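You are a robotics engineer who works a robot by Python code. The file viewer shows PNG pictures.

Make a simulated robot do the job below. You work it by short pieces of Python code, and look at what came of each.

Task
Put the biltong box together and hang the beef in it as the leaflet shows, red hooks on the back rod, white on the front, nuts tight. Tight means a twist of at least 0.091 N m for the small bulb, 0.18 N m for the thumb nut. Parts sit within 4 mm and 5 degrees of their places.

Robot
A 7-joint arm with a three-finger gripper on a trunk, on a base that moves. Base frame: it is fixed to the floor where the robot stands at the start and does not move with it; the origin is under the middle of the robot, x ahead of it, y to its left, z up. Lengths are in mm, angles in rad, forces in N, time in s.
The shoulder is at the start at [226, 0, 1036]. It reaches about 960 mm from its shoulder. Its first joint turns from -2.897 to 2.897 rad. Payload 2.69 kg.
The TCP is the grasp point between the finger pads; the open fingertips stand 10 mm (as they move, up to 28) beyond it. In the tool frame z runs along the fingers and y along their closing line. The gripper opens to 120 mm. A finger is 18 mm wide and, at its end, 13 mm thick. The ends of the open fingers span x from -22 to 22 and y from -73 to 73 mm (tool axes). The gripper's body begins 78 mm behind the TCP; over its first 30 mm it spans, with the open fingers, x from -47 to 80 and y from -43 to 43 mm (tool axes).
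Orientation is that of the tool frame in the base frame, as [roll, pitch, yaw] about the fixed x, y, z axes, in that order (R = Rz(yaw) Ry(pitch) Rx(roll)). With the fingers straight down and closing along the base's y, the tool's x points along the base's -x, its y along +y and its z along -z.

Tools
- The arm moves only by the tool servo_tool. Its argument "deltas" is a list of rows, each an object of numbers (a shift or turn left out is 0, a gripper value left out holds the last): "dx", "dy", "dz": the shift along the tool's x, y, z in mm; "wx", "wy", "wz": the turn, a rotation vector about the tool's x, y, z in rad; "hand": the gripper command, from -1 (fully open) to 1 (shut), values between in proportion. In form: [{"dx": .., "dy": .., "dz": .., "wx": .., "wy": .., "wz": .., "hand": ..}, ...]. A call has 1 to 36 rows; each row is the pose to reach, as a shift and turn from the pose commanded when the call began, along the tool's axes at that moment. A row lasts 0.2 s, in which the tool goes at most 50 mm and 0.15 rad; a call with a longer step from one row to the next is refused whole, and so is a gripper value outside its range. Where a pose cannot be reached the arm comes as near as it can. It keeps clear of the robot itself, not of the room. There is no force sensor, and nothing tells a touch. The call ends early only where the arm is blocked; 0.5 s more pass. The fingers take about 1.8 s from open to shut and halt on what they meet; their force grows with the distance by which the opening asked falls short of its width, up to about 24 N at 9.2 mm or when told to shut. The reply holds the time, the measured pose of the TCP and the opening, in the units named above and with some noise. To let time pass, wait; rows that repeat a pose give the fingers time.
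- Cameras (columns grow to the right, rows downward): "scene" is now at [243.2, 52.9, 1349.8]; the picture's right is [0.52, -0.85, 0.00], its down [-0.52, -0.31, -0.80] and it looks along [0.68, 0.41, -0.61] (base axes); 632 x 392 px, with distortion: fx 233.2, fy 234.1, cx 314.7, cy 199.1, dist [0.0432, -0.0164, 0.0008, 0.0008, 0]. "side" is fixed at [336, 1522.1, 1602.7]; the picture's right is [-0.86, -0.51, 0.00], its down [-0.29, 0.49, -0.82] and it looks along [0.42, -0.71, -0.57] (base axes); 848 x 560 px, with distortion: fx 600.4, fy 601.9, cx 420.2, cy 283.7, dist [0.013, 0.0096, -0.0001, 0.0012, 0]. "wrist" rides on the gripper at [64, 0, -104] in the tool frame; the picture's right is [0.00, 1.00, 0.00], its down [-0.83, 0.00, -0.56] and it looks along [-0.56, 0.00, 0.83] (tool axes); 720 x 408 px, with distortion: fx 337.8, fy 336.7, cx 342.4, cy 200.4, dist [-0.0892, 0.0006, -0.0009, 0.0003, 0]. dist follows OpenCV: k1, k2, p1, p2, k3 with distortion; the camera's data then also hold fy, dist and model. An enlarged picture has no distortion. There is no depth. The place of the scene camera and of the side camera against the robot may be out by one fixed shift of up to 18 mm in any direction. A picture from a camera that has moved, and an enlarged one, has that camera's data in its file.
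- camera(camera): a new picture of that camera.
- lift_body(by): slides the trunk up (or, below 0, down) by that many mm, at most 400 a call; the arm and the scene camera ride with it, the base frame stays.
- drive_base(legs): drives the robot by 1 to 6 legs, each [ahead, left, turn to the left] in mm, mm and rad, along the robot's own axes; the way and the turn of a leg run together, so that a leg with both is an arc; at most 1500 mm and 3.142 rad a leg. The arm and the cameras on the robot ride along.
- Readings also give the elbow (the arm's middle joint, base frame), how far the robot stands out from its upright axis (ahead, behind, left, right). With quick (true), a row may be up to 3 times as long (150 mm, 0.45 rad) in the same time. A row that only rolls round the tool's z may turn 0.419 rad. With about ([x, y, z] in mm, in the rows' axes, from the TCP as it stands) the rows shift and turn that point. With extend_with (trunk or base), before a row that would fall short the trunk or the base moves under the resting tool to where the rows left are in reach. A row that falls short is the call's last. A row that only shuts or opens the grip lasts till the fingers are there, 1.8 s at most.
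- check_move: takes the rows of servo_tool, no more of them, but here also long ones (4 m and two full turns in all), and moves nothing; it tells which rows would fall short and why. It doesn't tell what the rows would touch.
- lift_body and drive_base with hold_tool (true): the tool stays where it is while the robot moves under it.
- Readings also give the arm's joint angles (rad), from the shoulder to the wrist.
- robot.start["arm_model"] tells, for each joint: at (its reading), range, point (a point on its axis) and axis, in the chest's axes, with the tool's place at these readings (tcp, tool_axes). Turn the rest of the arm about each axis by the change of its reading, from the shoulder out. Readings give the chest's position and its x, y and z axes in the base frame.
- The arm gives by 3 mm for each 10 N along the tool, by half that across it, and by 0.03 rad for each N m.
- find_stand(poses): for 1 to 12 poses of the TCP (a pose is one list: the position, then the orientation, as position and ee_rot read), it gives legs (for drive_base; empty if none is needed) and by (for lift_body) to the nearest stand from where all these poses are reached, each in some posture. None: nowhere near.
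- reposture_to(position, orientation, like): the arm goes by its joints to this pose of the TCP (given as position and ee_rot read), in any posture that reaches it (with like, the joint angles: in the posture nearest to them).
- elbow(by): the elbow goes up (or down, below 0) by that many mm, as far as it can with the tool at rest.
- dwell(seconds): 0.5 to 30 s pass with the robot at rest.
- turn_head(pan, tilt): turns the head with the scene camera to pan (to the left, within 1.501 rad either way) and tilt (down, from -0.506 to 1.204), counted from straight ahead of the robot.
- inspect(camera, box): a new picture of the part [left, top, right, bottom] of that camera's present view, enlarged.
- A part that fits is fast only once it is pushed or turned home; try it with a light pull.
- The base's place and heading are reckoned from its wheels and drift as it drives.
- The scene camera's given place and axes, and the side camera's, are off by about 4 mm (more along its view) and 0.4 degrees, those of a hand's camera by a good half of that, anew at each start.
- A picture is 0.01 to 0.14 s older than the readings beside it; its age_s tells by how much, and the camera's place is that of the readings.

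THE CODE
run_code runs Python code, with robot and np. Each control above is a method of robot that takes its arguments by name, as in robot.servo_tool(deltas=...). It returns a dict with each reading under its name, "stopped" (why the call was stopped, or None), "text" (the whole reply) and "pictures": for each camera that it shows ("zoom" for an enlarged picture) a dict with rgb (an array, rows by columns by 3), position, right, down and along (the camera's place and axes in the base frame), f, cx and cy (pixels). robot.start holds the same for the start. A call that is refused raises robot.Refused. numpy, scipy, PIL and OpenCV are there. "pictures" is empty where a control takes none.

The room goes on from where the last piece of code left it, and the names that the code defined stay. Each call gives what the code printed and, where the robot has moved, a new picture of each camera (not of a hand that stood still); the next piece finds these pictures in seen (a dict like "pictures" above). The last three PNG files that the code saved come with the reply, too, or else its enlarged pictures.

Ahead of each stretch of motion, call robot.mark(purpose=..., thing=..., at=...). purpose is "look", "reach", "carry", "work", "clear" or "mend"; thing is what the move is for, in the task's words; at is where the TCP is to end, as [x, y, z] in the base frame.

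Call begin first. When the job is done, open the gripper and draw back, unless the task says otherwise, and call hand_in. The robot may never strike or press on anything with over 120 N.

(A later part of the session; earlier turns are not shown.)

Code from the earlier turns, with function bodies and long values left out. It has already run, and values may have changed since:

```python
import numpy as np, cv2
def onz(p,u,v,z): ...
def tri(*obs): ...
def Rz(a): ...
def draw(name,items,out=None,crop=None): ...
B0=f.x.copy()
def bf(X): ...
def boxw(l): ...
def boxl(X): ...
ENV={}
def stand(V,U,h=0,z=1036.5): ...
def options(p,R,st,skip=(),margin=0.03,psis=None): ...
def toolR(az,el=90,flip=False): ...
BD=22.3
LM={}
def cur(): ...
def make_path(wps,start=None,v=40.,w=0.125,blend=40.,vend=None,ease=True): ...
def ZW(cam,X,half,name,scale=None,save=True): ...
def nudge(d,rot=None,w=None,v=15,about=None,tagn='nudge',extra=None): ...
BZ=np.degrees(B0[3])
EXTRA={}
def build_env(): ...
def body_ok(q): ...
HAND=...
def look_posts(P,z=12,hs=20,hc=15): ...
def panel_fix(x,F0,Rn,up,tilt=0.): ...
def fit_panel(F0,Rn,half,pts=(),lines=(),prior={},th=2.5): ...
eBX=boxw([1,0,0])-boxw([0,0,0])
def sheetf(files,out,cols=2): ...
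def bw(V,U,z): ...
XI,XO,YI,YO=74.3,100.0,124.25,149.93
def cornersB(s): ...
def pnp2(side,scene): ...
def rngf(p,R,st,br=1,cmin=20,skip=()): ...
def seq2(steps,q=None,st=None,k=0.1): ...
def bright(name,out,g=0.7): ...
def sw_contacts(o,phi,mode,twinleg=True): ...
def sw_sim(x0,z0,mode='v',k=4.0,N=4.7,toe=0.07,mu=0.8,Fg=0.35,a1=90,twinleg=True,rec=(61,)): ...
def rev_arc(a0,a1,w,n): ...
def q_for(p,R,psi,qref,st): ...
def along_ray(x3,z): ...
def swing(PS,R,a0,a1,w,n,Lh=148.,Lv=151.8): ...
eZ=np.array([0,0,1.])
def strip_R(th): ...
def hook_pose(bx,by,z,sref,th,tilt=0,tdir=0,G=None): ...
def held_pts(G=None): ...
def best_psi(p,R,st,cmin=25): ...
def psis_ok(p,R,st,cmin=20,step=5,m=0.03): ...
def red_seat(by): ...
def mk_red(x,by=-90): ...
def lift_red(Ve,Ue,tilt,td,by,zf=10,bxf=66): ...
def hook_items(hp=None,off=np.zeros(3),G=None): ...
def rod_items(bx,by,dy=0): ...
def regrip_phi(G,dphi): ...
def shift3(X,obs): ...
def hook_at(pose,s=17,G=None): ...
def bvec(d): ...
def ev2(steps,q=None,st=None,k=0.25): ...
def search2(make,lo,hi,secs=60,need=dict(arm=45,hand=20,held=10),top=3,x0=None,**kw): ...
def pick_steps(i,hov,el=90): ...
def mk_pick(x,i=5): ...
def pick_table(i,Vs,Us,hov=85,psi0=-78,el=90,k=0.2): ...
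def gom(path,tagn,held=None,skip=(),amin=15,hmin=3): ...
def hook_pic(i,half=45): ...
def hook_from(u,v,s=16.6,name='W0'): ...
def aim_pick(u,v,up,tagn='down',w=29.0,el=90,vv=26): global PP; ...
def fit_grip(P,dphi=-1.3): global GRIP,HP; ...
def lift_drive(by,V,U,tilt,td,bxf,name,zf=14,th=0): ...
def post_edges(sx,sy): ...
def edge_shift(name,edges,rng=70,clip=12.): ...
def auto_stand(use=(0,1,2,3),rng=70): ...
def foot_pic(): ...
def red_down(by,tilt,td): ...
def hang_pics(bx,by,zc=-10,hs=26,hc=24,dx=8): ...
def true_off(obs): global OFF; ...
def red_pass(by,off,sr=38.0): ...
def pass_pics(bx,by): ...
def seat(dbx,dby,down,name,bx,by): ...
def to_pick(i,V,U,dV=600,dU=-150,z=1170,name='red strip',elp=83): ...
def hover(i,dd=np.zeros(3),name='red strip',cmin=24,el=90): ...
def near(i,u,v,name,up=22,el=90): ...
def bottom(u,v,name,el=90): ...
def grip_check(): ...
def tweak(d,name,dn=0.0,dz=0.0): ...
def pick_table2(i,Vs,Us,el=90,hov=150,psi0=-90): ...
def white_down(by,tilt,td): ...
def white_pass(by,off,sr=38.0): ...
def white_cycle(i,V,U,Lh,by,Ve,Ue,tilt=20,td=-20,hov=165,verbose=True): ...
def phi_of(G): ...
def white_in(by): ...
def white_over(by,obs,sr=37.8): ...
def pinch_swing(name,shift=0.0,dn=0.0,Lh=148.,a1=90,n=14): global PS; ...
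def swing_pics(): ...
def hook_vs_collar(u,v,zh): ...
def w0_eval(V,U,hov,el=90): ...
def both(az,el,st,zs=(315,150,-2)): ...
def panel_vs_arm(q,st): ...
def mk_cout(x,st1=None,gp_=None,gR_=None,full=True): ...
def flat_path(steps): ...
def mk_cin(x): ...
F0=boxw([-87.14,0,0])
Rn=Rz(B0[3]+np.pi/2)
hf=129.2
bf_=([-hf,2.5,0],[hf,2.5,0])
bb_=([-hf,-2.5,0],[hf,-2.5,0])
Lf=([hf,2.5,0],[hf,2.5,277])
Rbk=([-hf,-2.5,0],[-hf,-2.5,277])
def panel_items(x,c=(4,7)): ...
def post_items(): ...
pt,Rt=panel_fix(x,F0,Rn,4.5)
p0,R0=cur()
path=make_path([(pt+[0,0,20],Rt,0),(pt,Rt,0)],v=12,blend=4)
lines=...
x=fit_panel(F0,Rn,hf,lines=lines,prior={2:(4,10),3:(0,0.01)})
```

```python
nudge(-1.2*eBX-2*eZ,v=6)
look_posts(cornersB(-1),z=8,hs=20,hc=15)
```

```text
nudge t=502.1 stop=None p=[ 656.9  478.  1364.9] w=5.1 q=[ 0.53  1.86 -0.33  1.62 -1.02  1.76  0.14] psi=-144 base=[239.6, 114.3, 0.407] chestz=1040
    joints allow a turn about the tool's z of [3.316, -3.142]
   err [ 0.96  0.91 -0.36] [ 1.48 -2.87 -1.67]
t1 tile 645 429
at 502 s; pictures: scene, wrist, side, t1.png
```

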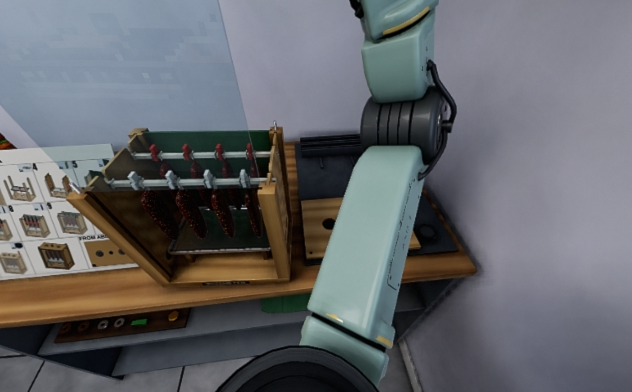

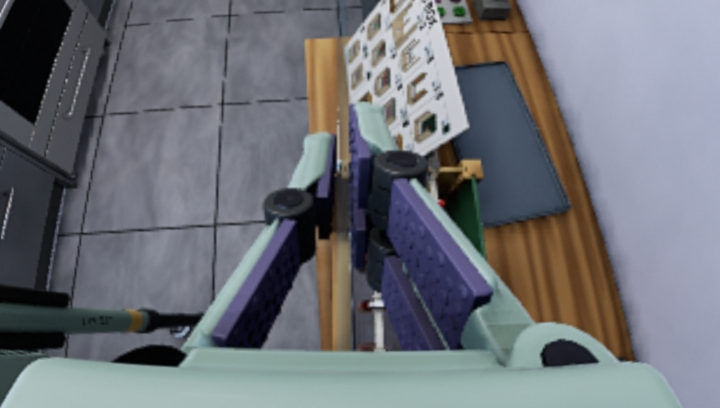

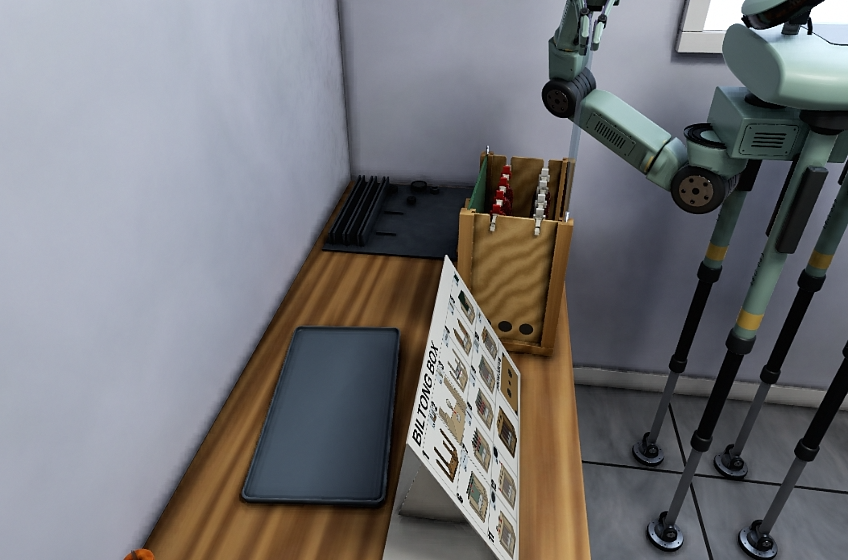

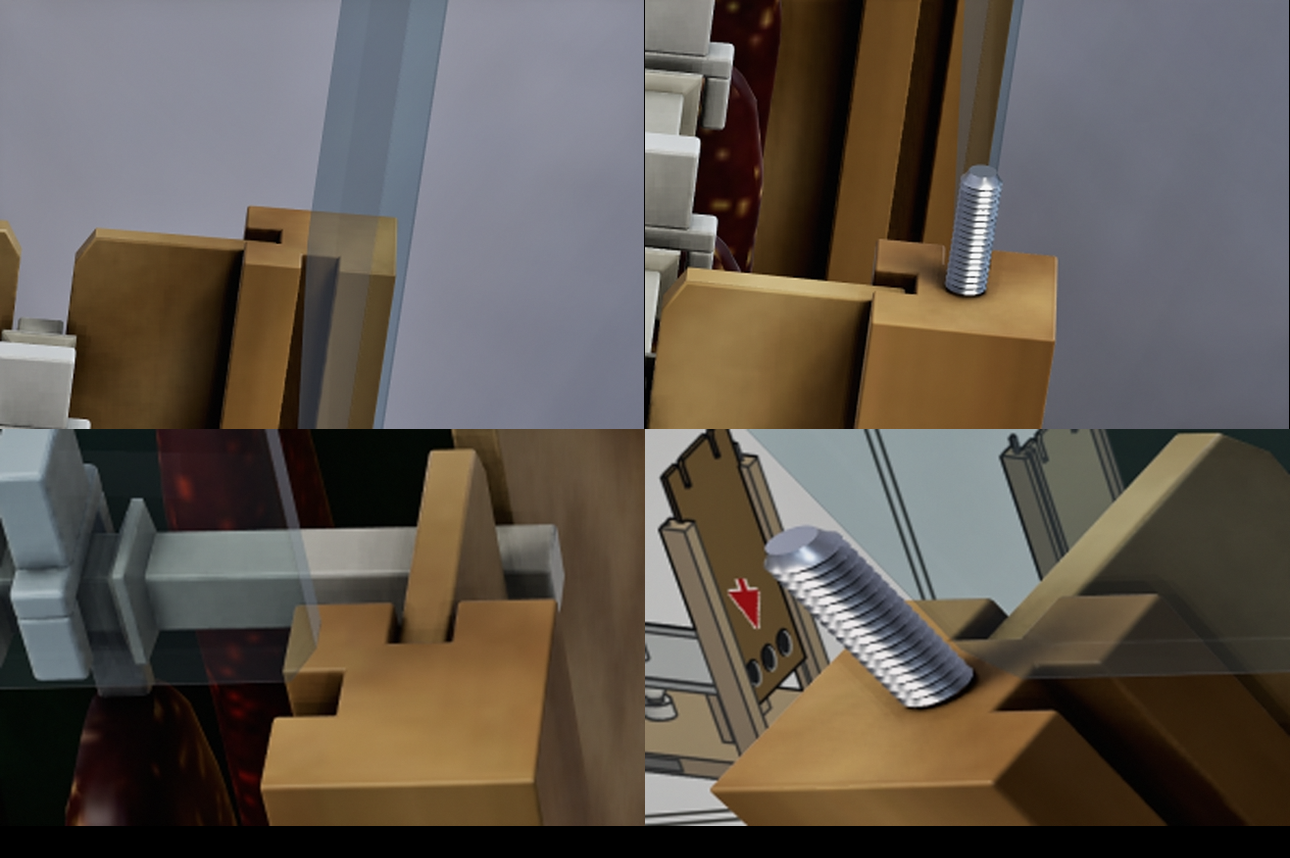

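```python
pnp2([((-XI,-YO),248,206),((-XO,-YO),396,218),((-XO,-YI),394,275),((-XI,YI),879,239),((-XO,YI),1058,256),((-XO,YO),1055,341)],
     [((-XI,-YI),296,604),((-XI,-YO),557,599),((-XO,-YO),535,782),((-XO,-YI),260,789),((-XO,YO),710,791),((-XO,YI),996,784),((-XI,YI),1158,594)])
lines=[(*bf_,2,690),(*bf_,288,683),(*bf_,1030,678),(*bf_,1288,671),(*Lf,749,431),(*Lf,900,590),(*Rbk,282,431),(*Rbk,317,610),
       (*Lf,447,1),(*Lf,386,427),(*Lf,1023,1),(*Lf,1000,165),(*bb_,305,290),(*bb_,299,427),(*Rbk,340,2),(*Rbk,312,205)]
x=fit_panel(F0,Rn,hf,lines=lines,prior={2:(4,10),3:(0,0.01)})
```

```text
pnp [ 1.13  0.52 -0.2 ] [ 0.08 -0.64 -1.32] res px 1.6
  pnp [0.34 0.05 0.53] [-0.42  1.23  0.3 ] res px 3.1
panel: off (along,normal,up) [-0.2  -0.15  3.6 ] rot mrad [-0.54  0.32 -0.02] sd [0.1  0.1  0.13] [1.63 1.02 0.62] res 4.4
  corners [array([-0.2 , -0.15,  3.64]), array([-0.2 , -0.15,  3.56])]
at 502 s; pictures: none, as the robot has not moved
```

```python
nudge(-13*eZ,v=6)
look_posts(cornersB(-1),z=0,hs=20,hc=15)
```

```text
nudge t=503.3 stop=None p=[ 656.6  478.1 1352. ] w=5.1 q=[ 0.54  1.83 -0.33  1.67 -1.02  1.75  0.14] psi=-144 base=[239.6, 114.3, 0.407] chestz=1040
    joints allow a turn about the tool's z of [3.316, -3.142]
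   err [ 0.66  1.01 -0.26] [ 1.48 -2.87 -1.67]
t1 tile 645 429
at 503 s; pictures: scene, wrist, side, t1.png
```

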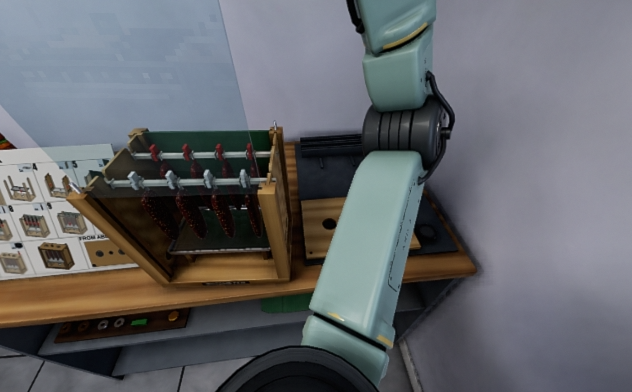

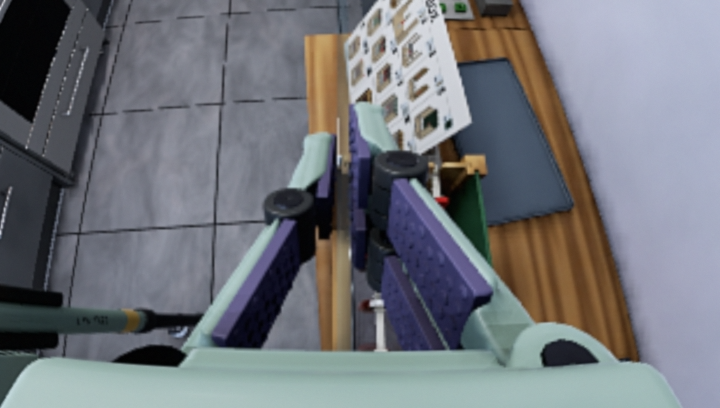

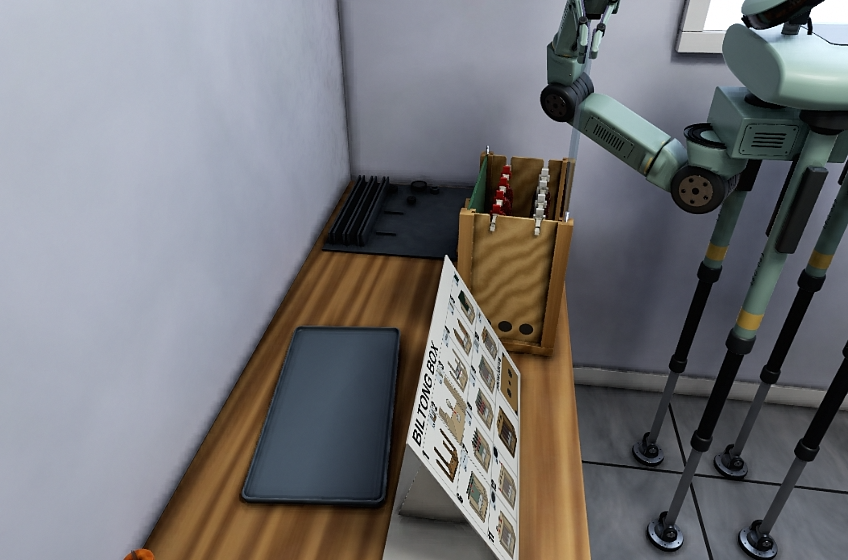

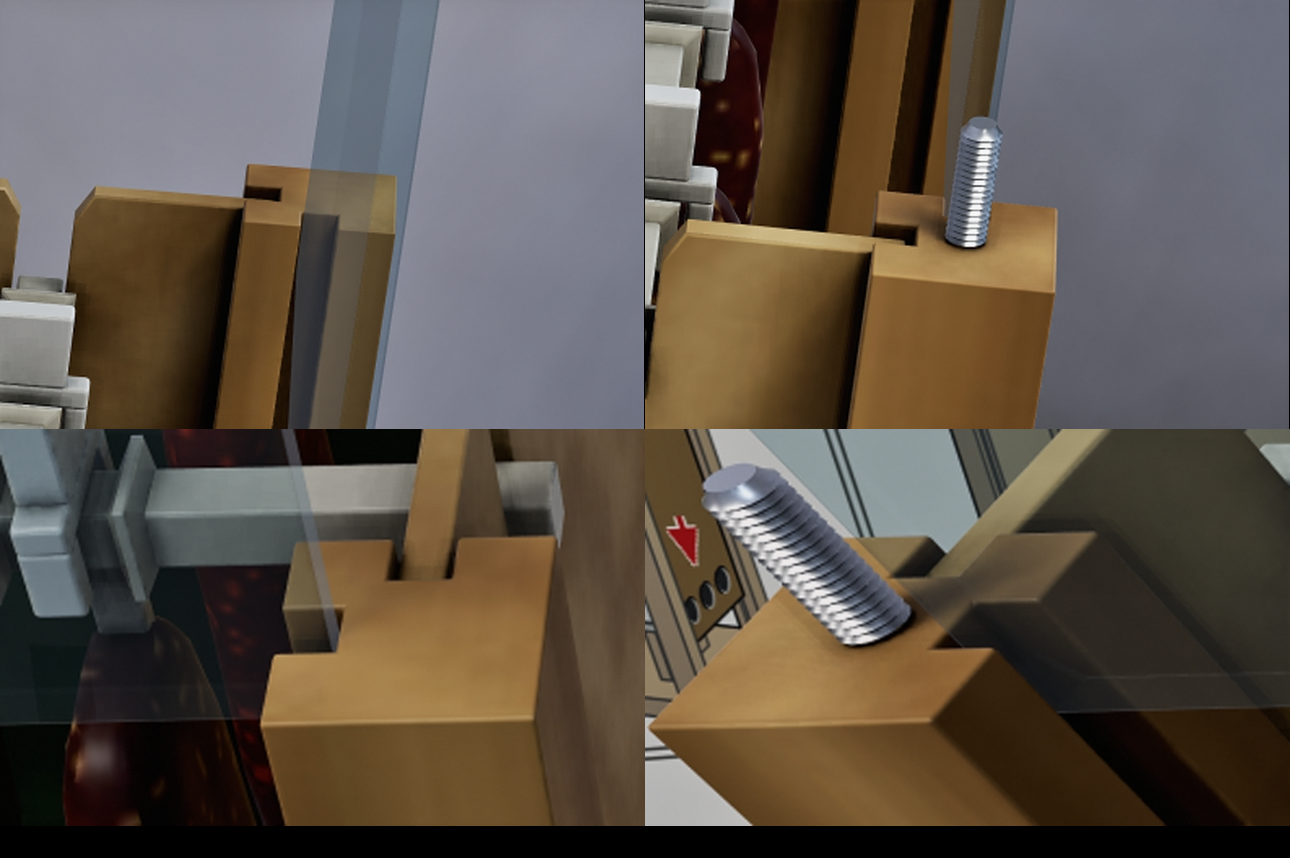

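```python
p0,R0=cur(); path=make_path([(p0-255*eZ,R0,0)],v=25)
print(gom(path,'slide'))
look_posts([boxw([-87,t*129,0]) for t in (-1,1)],z=6,hs=20,hc=15)
ZW('scene',boxw([-87,0,-268]),75,'ft')
```

```text
rows 12 arm 94 fore/postFR @11 | hand 18 finger/whitehooks @11  | lim 0.23 j4 @11  psi [-142, -138, -136, -133, -132, -130] -130 q [ 0.9   1.31 -0.72  2.34 -1.13  1.41  0.01]
slide t=506.0 stop=None p=[ 656.7  477.  1095.8] w=5.1 q=[ 0.68  1.16 -0.54  2.33 -1.24  1.65  0.11] psi=-145 base=[239.6, 114.3, 0.407] chestz=1040
    joints allow a turn about the tool's z of [3.665, -3.142]
   err [ 0.76 -0.09 -1.46] [-1.93 -2.17  1.75]
True
t1 tile 645 429
at 506 s; pictures: scene, wrist, side, t1.png, ft.png
```

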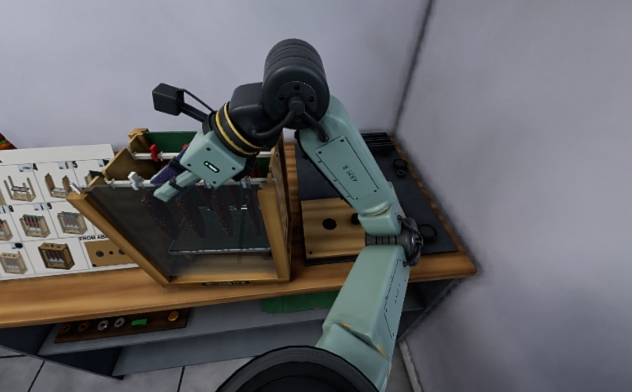

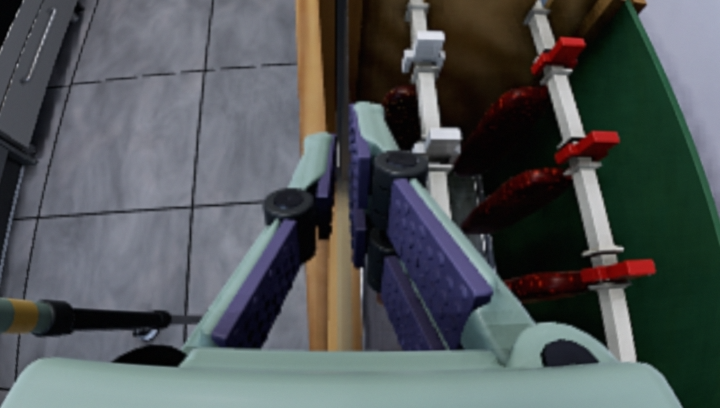

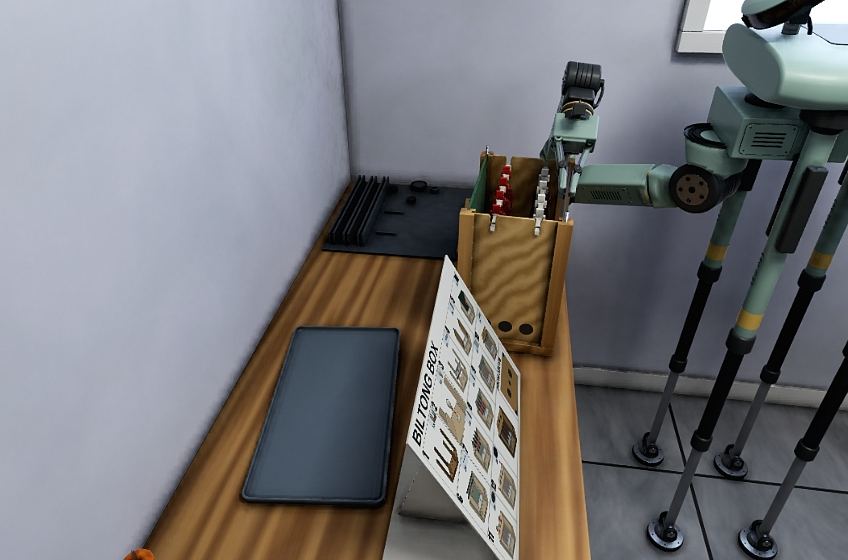

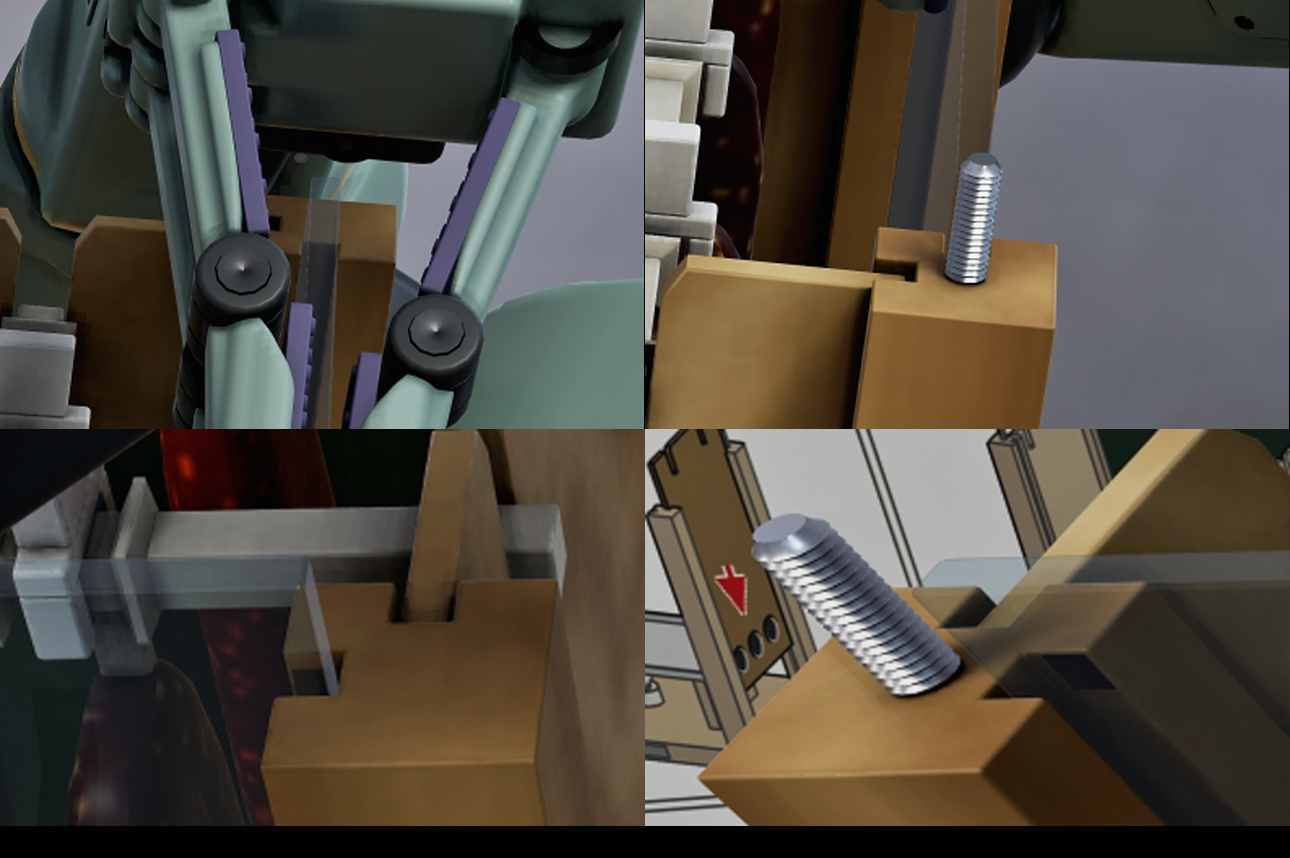

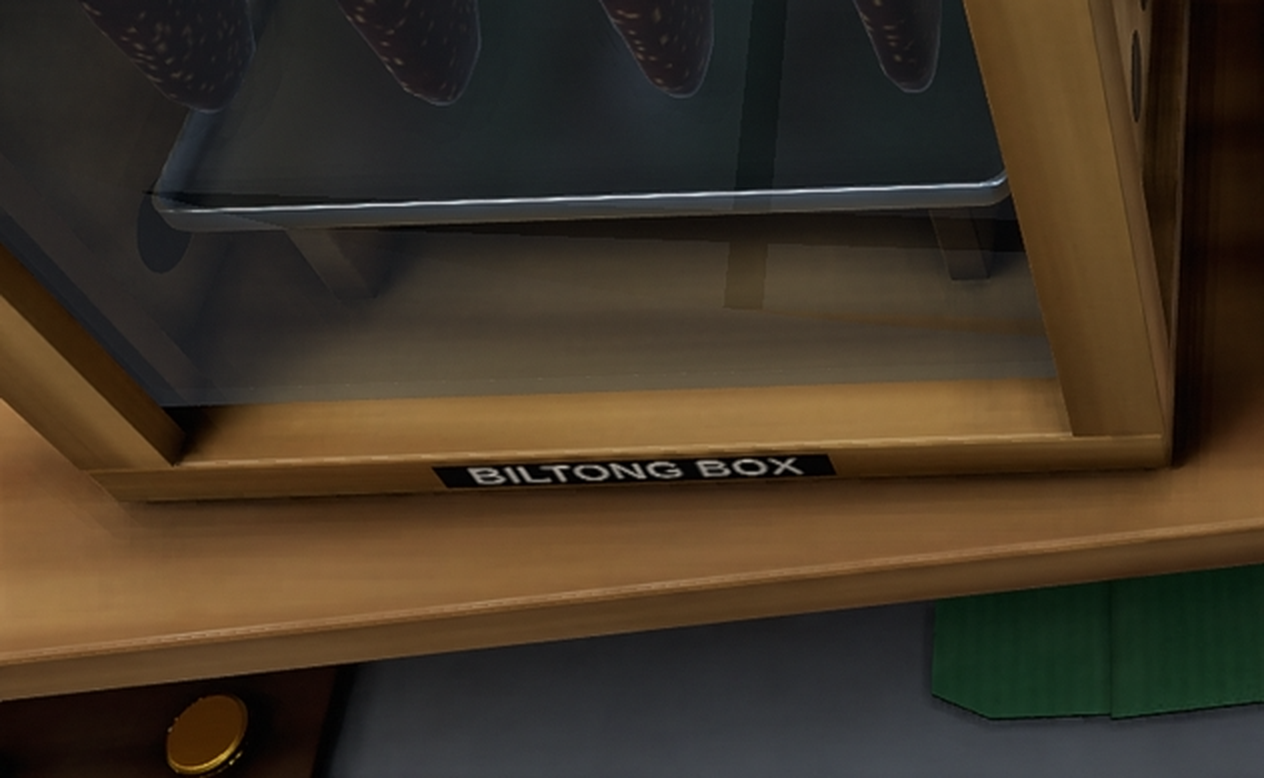

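```python
for (n,u,v) in [('B0',306,558-429),('B0',100,561-429),('B1',940-645,559-429),('B1',1280-645,552-429)]:
    from scipy.optimize import brentq
    z=brentq(lambda z: boxl(onz(n,u,v,B0[2]+z if B0[2]>1000 else 1084.6+z))[0]-(-87.14+2.5),-20,40); print(n,z)
print(B0)
print(LM.keys()); print([ (e[0]) for e in ENV] if isinstance(ENV,list) else ENV.keys())
print(EXTRA)
```

```text
B0 12.50748504083666
B0 12.756968023240482
B1 12.705284690988702
B1 12.553188088792403
[ 726.99  481.57 1084.62    0.32   87.14  137.09   12.84   19.22]
dict_keys(['BL_BL', 'BL_BR', 'BL_FL', 'BL_FR', 'BR_BL', 'BR_BR', 'BR_FL', 'BR_FR', 'BR_S', 'FL_BR', 'FL_FL', 'FL_FR', 'FL_S', 'FR_BL', 'FR_BR', 'FR_FL', 'FR_FR', 'bulb', 'cL', 'cR', 'gL', 'gR', 'lidcBR', 'lidcFR', 'lidholeBR', 'lidholeFL', 'lidknob', 'matFR', 's1L', 's1R', 's2L', 's2R', 'sock', 'supL_BR', 'supL_FL', 'supR_BRtop', 'supR_FLtop', 'supR_FRbot', 'supR_FRtop', 'trayknob', 'vent2'])
dict_keys(['bench', 'wallB', 'wallR', 'postFL', 'postFR', 'postBR', 'postBL', 'base', 'supL', 'supR', 'rack', 'leaf0', 'leaf1', 'leaf2', 'leaf3', 'leaf4', 'leaf5', 'studFL', 'studBR', 'tray', 'knob', 'panelR', 'panelL', 'panelB', 'rodB', 'rodF', 'reds', 'redhooks', 'whites', 'whitehooks'])
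{'tray': (-67, 67, -113, 113, -215.5, -204), 'knob': (-9, 9, -9, 9, -215, -190), 'panelR': (-80, 80, -139.5, -134.5, -279, -2), 'panelL': (-80, 80, 134.5, 139.5, -279, -2), 'panelB': (84.6, 89.6, -130, 130, -279, -2), 'rodB': (33.5, 47, -143, 143, -32.5, -19.5), 'rodF': (-47, -33.5, -143, 143, -32.5, -19.5), 'reds': (19, 61, -98, 98, -187, -48), 'redhooks': (29, 52, -94, 94, -48, -5), 'whites': (-61, -19, -99, 97, -187, -48), 'whitehooks': (-52, -29, -95, 93, -48, -5)}
at 506 s; pictures: none, as the robot has not moved
```

```python
nudge(-14.6*eZ,v=7)
look_posts([boxw([-87,t*129,0]) for t in (-1,1)],z=0,hs=20,hc=15)
```

```text
nudge t=507.2 stop=None p=[ 655.5  477.4 1083.4] w=5.1 q=[ 0.69  1.12 -0.56  2.36 -1.26  1.65  0.09] psi=-145 base=[239.6, 114.3, 0.407] chestz=1040
    joints allow a turn about the tool's z of [3.665, -3.142]
   err [-0.44  0.31  0.74] [-2.3  -4.18 -1.66]
t1 tile 645 429
at 507 s; pictures: scene, wrist, side, t1.png
```

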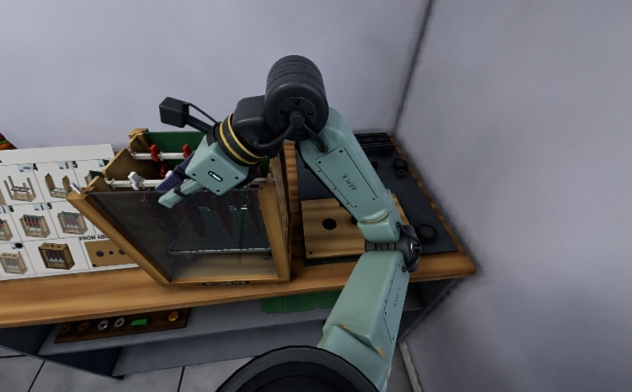

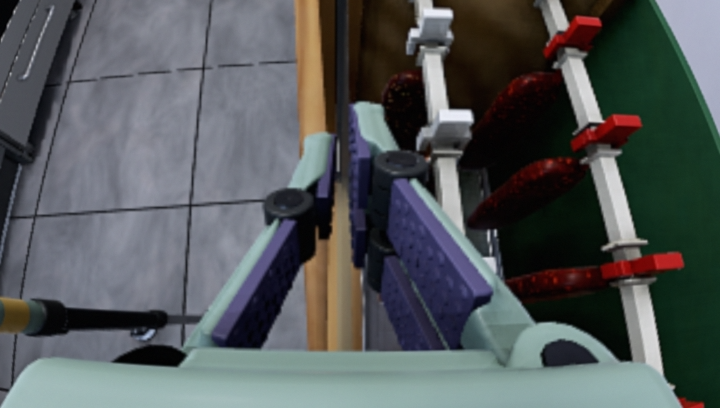

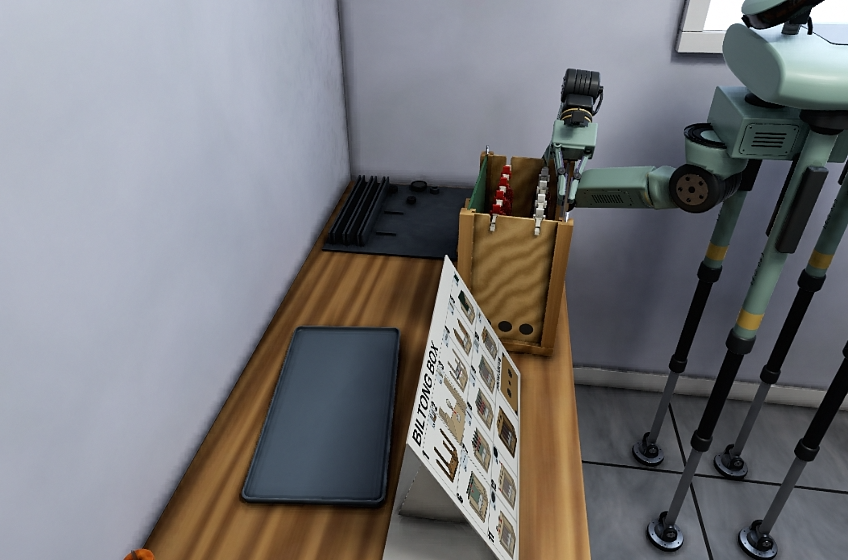

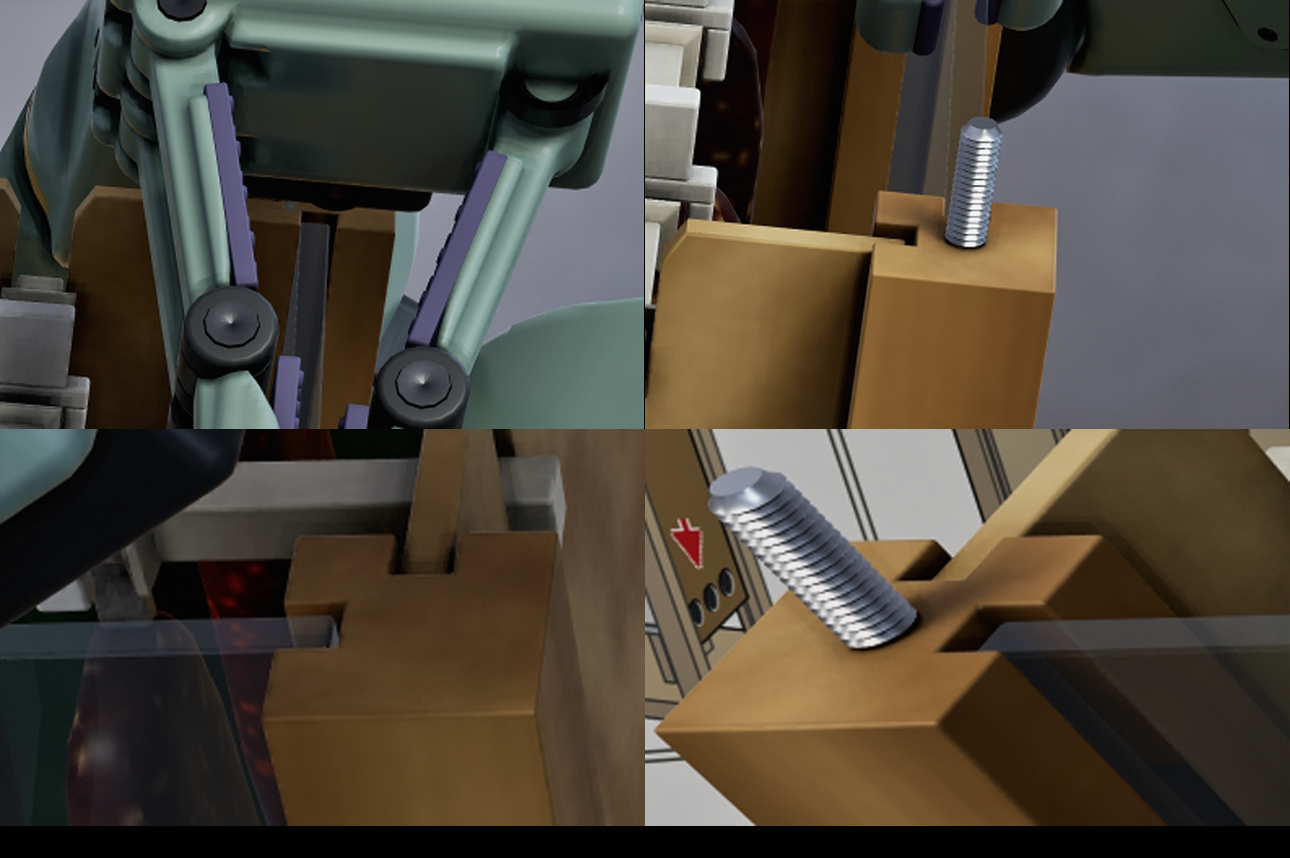

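```python
EXTRA['panelF']=(-89.6,-84.6,-130,130,-279,-2); build_env()
T={'knob':bw(896,-166,835),'knobhi':bw(896,-180,1160),'lid':boxw([0,0,75]),'lidlo':boxw([0,0,43]),'v1':bw(1147,-392,815),'v2':bw(844,-355,815),'n1':bw(1220,-358,818),'n2':bw(1155,-294,818),
   'hR':boxw([0,-73,45]),'hL':boxw([0,73,45]),'sFL':boxw([-87,137,45]),'sBR':boxw([87,-137,45]),'sFLh':boxw([-87,137,70]),'sBRh':boxw([87,-137,70])}
for sv in [(600,-45),(615,-90),(560,-80)]:
    st=stand(*sv,0,1037); print(sv)
    for k,p in T.items():
        print('   %-7s'%k,'flip',rngf(p,toolR(BD+90,90),st,1),'| norm',rngf(p,toolR(BD+90,90),st,-1))
```

```text
(600, -45)
   knob    flip . | norm .
   knobhi  flip . | norm .
   lid     flip -85:-85 q7 0.2 | norm -85:-85 q7 -3.0
   lidlo   flip -85:-80 q7 0.1 | norm -85:-85 q7 -2.9
   v1      flip . | norm .
   v2      flip . | norm .
   n1      flip -160:-35 q7 -1.7 | norm -180:-35 q7 1.5
   n2      flip -125:-35 q7 -1.3 | norm -125:-35 q7 1.8
   hR      flip -90:-80 q7 0.1 | norm .
   hL      flip -85:-80 q7 0.2 | norm -85:-80 q7 -2.9
   sFL     flip . | norm .
   sBR     flip -85:-80 q7 -0.4 | norm -85:-80 q7 2.8
   sFLh    flip . | norm .
   sBRh    flip -85:-80 q7 -0.4 | norm -85:-80 q7 2.8
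(615, -90)
   knob    flip . | norm .
   knobhi  flip . | norm .
   lid     flip -85:-85 q7 0.3 | norm -85:-85 q7 -2.9
   lidlo   flip -85:-80 q7 0.2 | norm -85:-80 q7 -2.9
   v1      flip . | norm .
   v2      flip . | norm .
   n1      flip -135:-35 q7 -1.5 | norm -135:-35 q7 1.7
   n2      flip -55:-45 q7 -1.3 | norm -55:-45 q7 1.8
   hR      flip -90:-80 q7 0.2 | norm -90:-85 q7 -2.9
   hL      flip -85:-80 q7 0.3 | norm -85:-80 q7 -2.9
   sFL     flip -85:-80 q7 0.5 | norm -85:-80 q7 -2.7
   sBR     flip -85:-80 q7 -0.2 | norm -80:-80 q7 2.9
   sFLh    flip . | norm .
   sBRh    flip -85:-80 q7 -0.2 | norm -85:-80 q7 2.9
(560, -80)
   knob    flip . | norm .
   knobhi  flip . | norm .
   lid     flip . | norm .
   lidlo   flip -85:-80 q7 0.1 | norm .
   v1      flip . | norm .
   v2      flip . | norm .
   n1      flip -160:-35 q7 -1.7 | norm -180:-35 q7 1.4
   n2      flip -130:-30 q7 -1.3 | norm -130:-30 q7 1.8
   hR      flip -85:-80 q7 -0.0 | norm .
   hL      flip -85:-80 q7 0.1 | norm .
   sFL     flip -85:-80 q7 0.3 | norm -85:-80 q7 -2.8
   sBR     flip -85:-80 q7 -0.4 | norm -85:-80 q7 2.8
   sFLh    flip . | norm .
   sBRh    flip -85:-85 q7 -0.3 | norm -85:-85 q7 2.8
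at 507 s; pictures: none, as the robot has not moved
```

```python
import time
t0=time.time()
def wid(p,R,st,br=1,cmin=25):
    o=[x for x in options(p,R,st,(),0.04,psis=np.radians(np.arange(-180,1,5))) if x[1][5]*br>0 and body_ok(x[1]) and x[1][1]>0 and x[3]>cmin]
    ok=sorted(set(int(round(np.degrees(x[0]))) for x in o))
    return '%4d:%-4d'%(ok[0],ok[-1]) if ok else '    .    '
keys=['knob','knobhi','lid','v1','v2','hR','hL','n1','n2','sFL','sFLh','sBR','sBRh']
print(' '*12+' '.join('%-9s'%k for k in keys))
for V in (300,380,460,540,600):
    for U in (-100,0,100,200):
        st=stand(V,U,0,1037)
        print('%4d %5d  '%(V,U)+' '.join(wid(T[k],toolR(BD+90,90),st) for k in keys))
print(time.time()-t0)
```

```text
knob      knobhi    lid       v1        v2        hR        hL        n1        n2        sFL       sFLh      sBR       sBRh     
 300  -100  -120:-45      .         .         .      -45:-40   -80:-80      .         .         .      -75:-75      .         .         .    
 300     0  -125:-40      .         .         .     -130:-35   -80:-80   -80:-75      .         .      -80:-80      .      -75:-70      .    
 300   100  -130:-35      .         .         .     -160:-35   -80:-80   -80:-80      .         .      -85:-80      .      -70:-70      .    
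 300   200  -160:-35      .         .         .         .      -80:-80   -80:-80      .         .      -85:-80      .         .         .    
 380  -100  -115:-55      .         .         .         .      -85:-80   -80:-80      .         .      -80:-80      .      -80:-80      .    
 380     0  -115:-50      .         .         .     -120:-45   -85:-80   -85:-80      .         .      -85:-80      .      -80:-80      .    
 380   100  -120:-45      .         .         .     -130:-35   -85:-80   -85:-80      .         .      -85:-80      .      -80:-80      .    
 380   200  -125:-35      .         .         .         .      -85:-80   -85:-80      .         .      -85:-80      .      -80:-80      .    
 460  -100      .         .         .         .         .      -85:-80   -85:-80      .     -160:-35   -85:-80      .      -85:-80      .    
 460     0  -110:-55      .         .         .     -115:-60   -85:-80   -85:-80      .         .      -85:-80      .      -85:-80      .    
 460   100  -115:-55      .         .         .     -120:-50   -85:-80   -85:-80      .         .      -85:-80      .      -85:-80      .    
 460   200  -115:-50      .         .         .     -145:-35   -85:-85   -85:-80      .         .      -85:-80   -85:-85   -85:-80      .    
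 540  -100      .         .         .         .         .      -85:-80   -85:-80      .     -130:-35   -85:-80      .      -85:-80      .    
 540     0  -110:-70      .         .         .     -115:-65   -85:-80   -85:-80      .     -145:-35   -80:-80      .      -85:-80      .    
 540   100  -110:-65      .         .         .     -120:-60   -85:-80   -85:-80      .         .         .         .      -85:-80      .    
 540   200  -115:-65      .         .         .     -130:-45      .      -85:-80      .         .      -85:-80   -85:-80      .         .    
 600  -100      .         .         .         .         .      -85:-80   -85:-80  -140:-35   -50:-40   -85:-80      .      -85:-80      .    
 600     0  -110:-70      .         .         .     -115:-65   -85:-80   -80:-80  -160:-35  -125:-30      .         .      -85:-80   -85:-85 
 600   100  -110:-70      .      -80:-80      .     -115:-60      .         .         .     -120:-60      .         .         .         .    
 600   200  -115:-65      .         .         .     -125:-50      .      -80:-80      .         .         .         .         .         .    
2.993997097015381
at 507 s; pictures: none, as the robot has not moved
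```

```python
ZW('side',bw(1165,-345,797),32,'s1',scale=1.5,save=False)
ZW('scene',bw(844,-355,797),16,'s2',scale=2,save=False)
ZW('scene',bw(1147,-392,797),16,'s3',scale=2,save=False)
bright('s1','s1b'); bright('s2','s2b'); bright('s3','s3b')
```

```text
at 507 s; pictures: s1b.png, s2b.png, s3b.png
```

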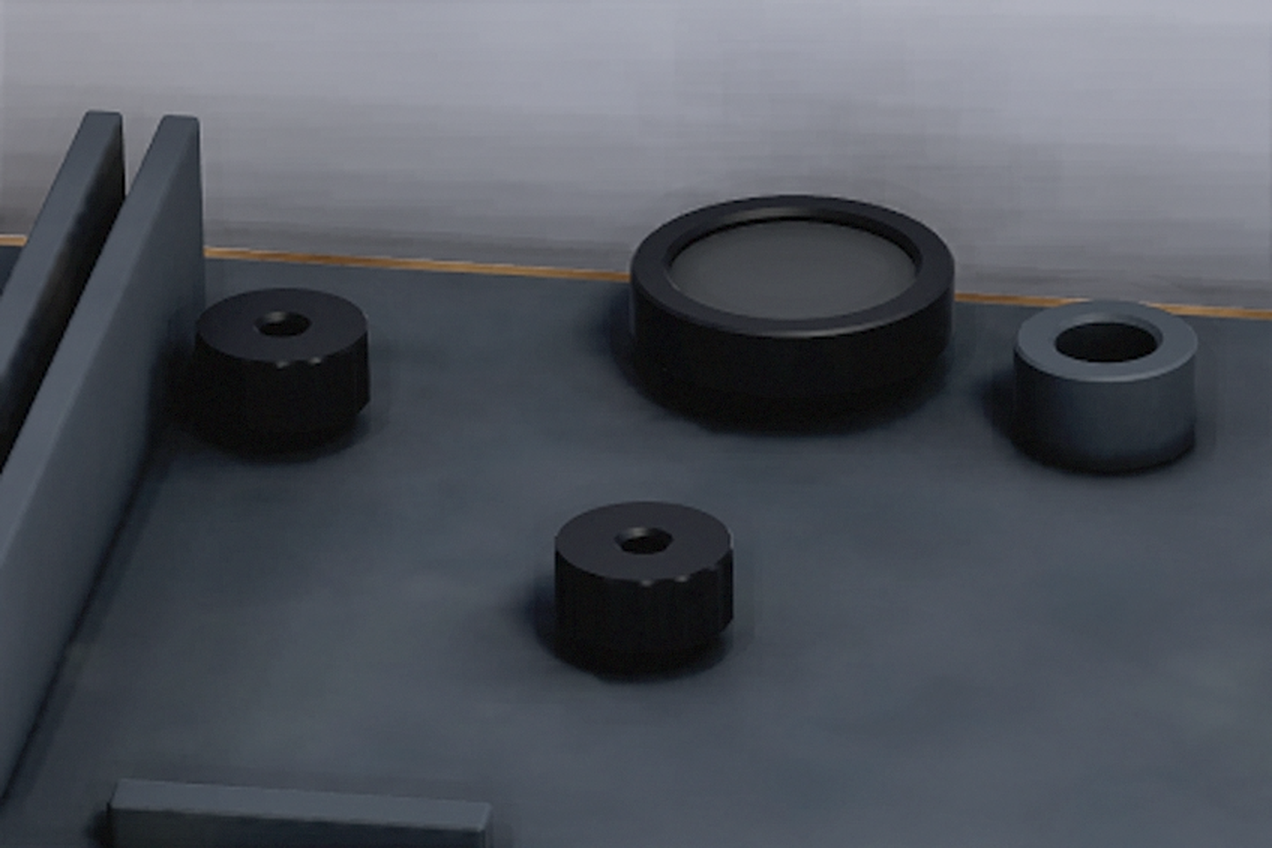

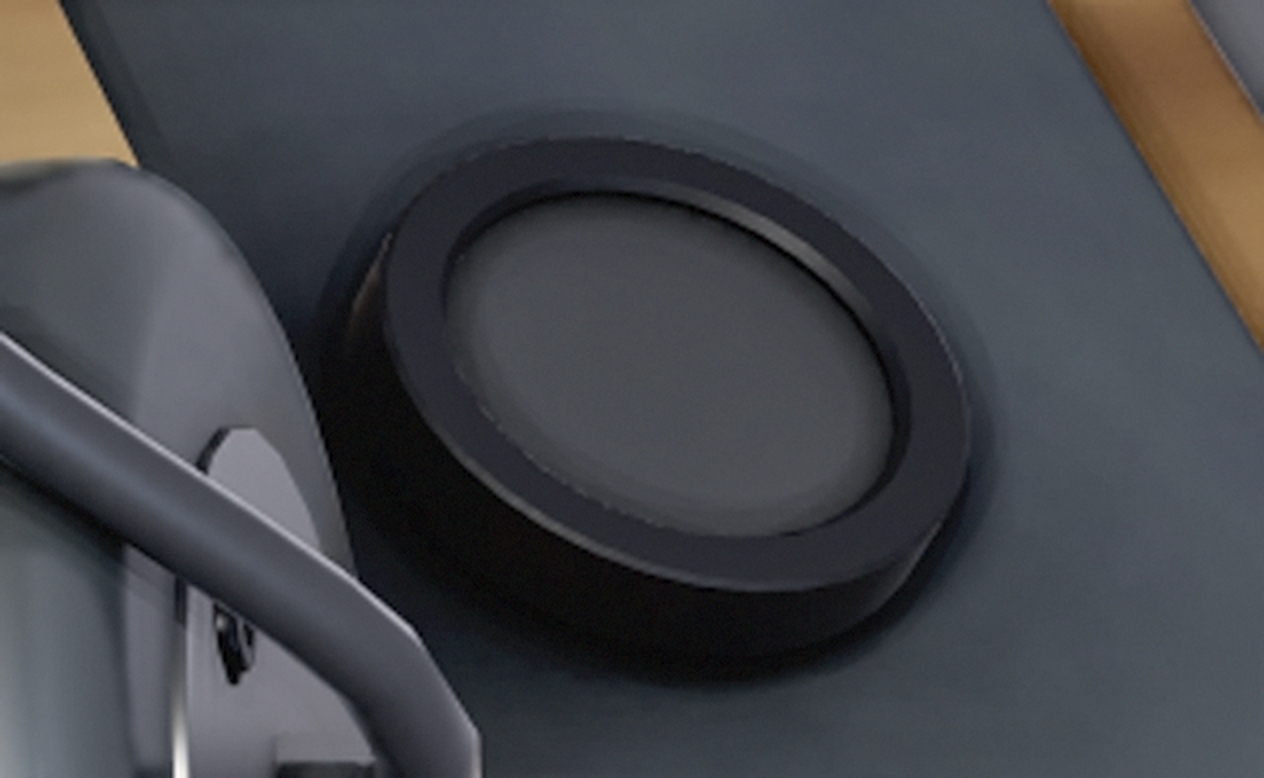

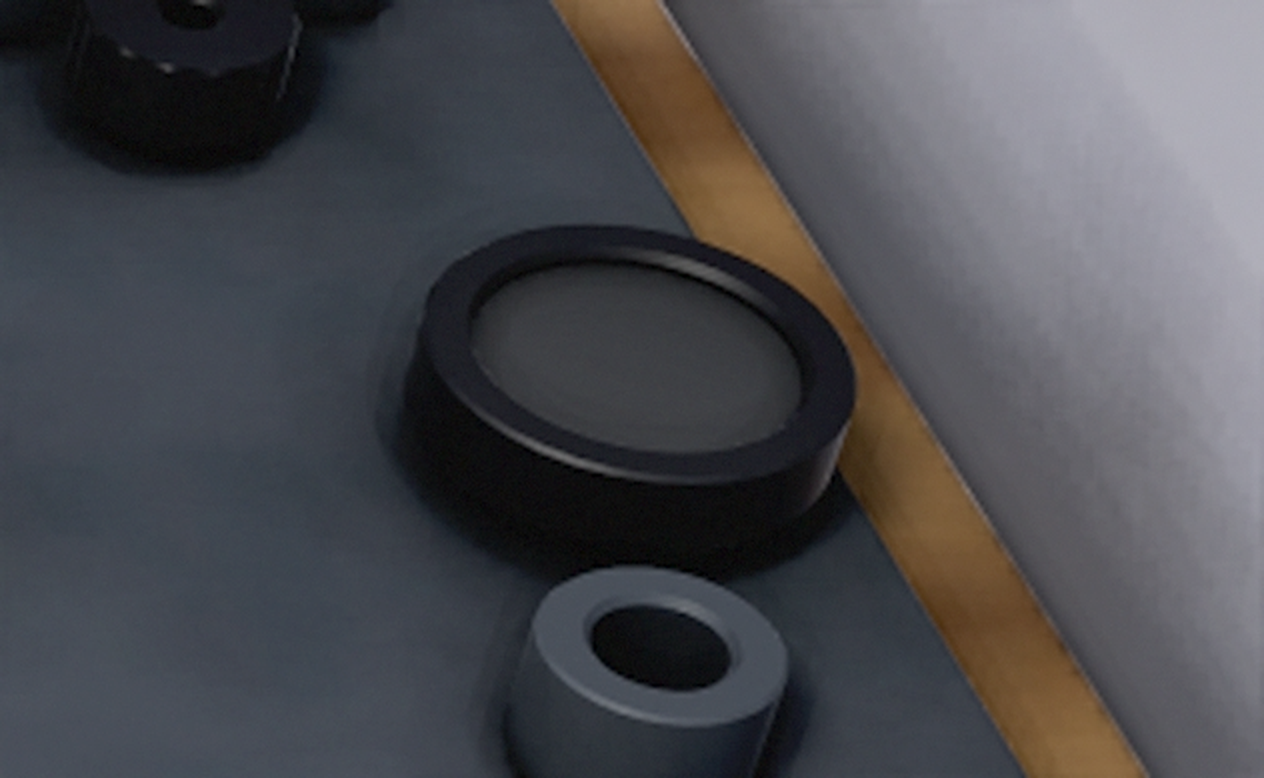

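```python
for nm,a,b in [('v1',('s1',793,264),('s3',641,352)),('n1',('s1',283,323),('s3',190,8)),('ring',('s1',1106,339),('s3',660,644))]:
    r=tri(a,b); X=r[0] if isinstance(r,tuple) else r; print(nm,bf(X),r[1:] if isinstance(r,tuple) else '')
for z in (802,804,806,808): print(z,bf(onz('s1',645,539,z)),bf(onz('s2',677,363,z)))
for k in ('vent2','lidknob','lidholeFL','lidholeBR','lidcBR','lidcFR','matFR'): print(k,bf(LM[k]))
print(HAND if isinstance(HAND,(list,tuple)) and len(HAND)<20 else type(HAND))
```

```text
v1 [1148.6  -391.65  803.54] (array([0.29, 0.29]),)
n1 [1222.55 -360.67  803.34] (array([0.17, 0.17]),)
ring [1097.97 -375.7   801.95] (array([0.23, 0.23]),)
802 [1156.65 -299.33  802.  ] [ 844.23 -356.67  802.  ]
804 [1155.97 -295.37  804.  ] [ 842.89 -355.36  804.  ]
806 [1155.3  -291.41  806.  ] [ 841.56 -354.04  806.  ]
808 [1154.62 -287.45  808.  ] [ 840.22 -352.73  808.  ]
vent2 [ 844.14 -354.93  804.19]
lidknob [ 896.13 -165.98  828.66]
lidholeFL [808.49 -30.28 803.89]
lidholeBR [ 984.61 -302.56  803.87]
lidcBR [ 997.41 -315.57  803.85]
lidcFR [ 797.32 -316.99  803.91]
matFR [ 788.85 -420.23  785.56]
<class 'numpy.ndarray'>
at 507 s; pictures: none, as the robot has not moved
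```

```python
KN=LM['lidknob'].copy(); LAZ=BD+0.45; ZL=803.9
def lid_pts(R,h,az=LAZ,t=14):
    P=np.array([[x,y,z] for x in np.linspace(-100,100,9) for y in np.linspace(-150,150,13) for z in (0,-t)]); return (P@Rz(np.radians(az)).T-[0,0,h])@R
def hgt(el): return 28.5*np.sin(np.radians(el))+22*np.cos(np.radians(el))+2.5
def mk_lid(x,drv=None):
    az,el,V1,U1,z1,e1,a1,V2,U2,z2,dV,dU=x; p,R=cur(); h=hgt(el); Rp=toolR(BD+az,el); Rl=toolR(BD+az+BZ-LAZ,el); g=np.r_[KN[:2],ZL+h]; top=boxw([0,0,12+h])
    s=[('h',None,('panelF',)),('m',[(p+[0,0,42],R,22),(bw(V1,U1,z1),toolR(BD+a1,e1),36)]+([] if drv else [(bw(V2,U2,z2),toolR(BD+az,0.5*(el+e1)),44),(g+[0,0,50],Rp,44)]),dict(blend=25))]
    if drv: s+=[('d',[drv]),('m',[(bw(V2,U2,z2),toolR(BD+az,0.5*(el+e1)),44),(g+[0,0,50],Rp,44)],dict(blend=25))]
    s+=[('m',[(g,Rp,44)],dict(v=20)),('h',lid_pts(Rp,h),('bench',)),('m',[(g+[0,0,25],Rp,0),(g+bw(dV,dU,120),Rp,0),(np.r_[(g+bw(dV,dU,0))[:2],top[2]+36],Rp,0),(top+[0,0,36],Rl,0)],dict(blend=20,v=40)),('h',None,()),('m',[(top,Rl,0)],dict(v=15))]
    return s
print(bf(cur()[0]))
xl=search2(mk_lid,[20,62,720,-200,1080,36,40,780,-220,900,-40,-50],[110,85,950,100,1250,80,110,950,-130,1100,40,0],secs=60,need=dict(arm=45,hand=15,held=15))
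seq2(mk_lid(xl))
```

```text
[ 771.34  175.52 1082.66]
263 47.0 [ 104.   68.  769.    4. 1132.   48.   78.  870. -154.  939.  -14.  -27.] {'rows': 42.0, 'arm': 51.72, 'hand': 10.77, 'held': 14.22, 'short': 0.01, 'body': 0.0, 'lim': 0.0}
263 47.1 [  89.   68.  759.    4. 1132.   54.   82.  881. -149.  923.   -7.  -21.] {'rows': 42.0, 'arm': 47.1, 'hand': 10.84, 'held': 14.08, 'short': 0.01, 'body': 0.0, 'lim': 0.07}
263 47.1 [  85.   68.  759.    4. 1132.   54.   82.  877. -146.  942.   -7.  -21.] {'rows': 42.0, 'arm': 46.09, 'hand': 10.83, 'held': 14.08, 'short': 0.01, 'body': 0.0, 'lim': 0.07}
  rows 15 arm 62 elbow/wallR @14 | hand 11 finger/whitehooks @0  | lim 0.00 j6 @11  psi [-144, -146, -149, -149, -138, -128, -121, -114] -114 q [ 1.32  1.34 -1.18  1.73 -1.34  1.92 -1.33]
  rows 4 arm 59 elbow/wallR @3 | hand 30 finger/bench @3  | lim 0.12 j6 @0  psi [-113, -112, -110, -109] -109 q [ 1.36  1.34 -1.32  1.74 -1.37  1.8  -1.39]
  rows 19 arm 52 elbow/wallR @2 | hand 57 finger/panelR @14 | held 14 studBR @14 | lim 0.00 j6 @6  psi [-108, -105, -100, -86, -81, -77, -77] -77 q [ 0.88  2.16 -1.1   1.67 -0.66  1.58 -0.64]
  rows 4 arm 166 upper/postFR @3 | hand 29 finger/redhooks @3  | lim 0.03 j2 @0  psi [-79, -80, -82, -83] -83 q [ 0.86  2.05 -1.09  1.77 -0.76  1.57 -0.58]
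at 507 s; pictures: none, as the robot has not moved
```

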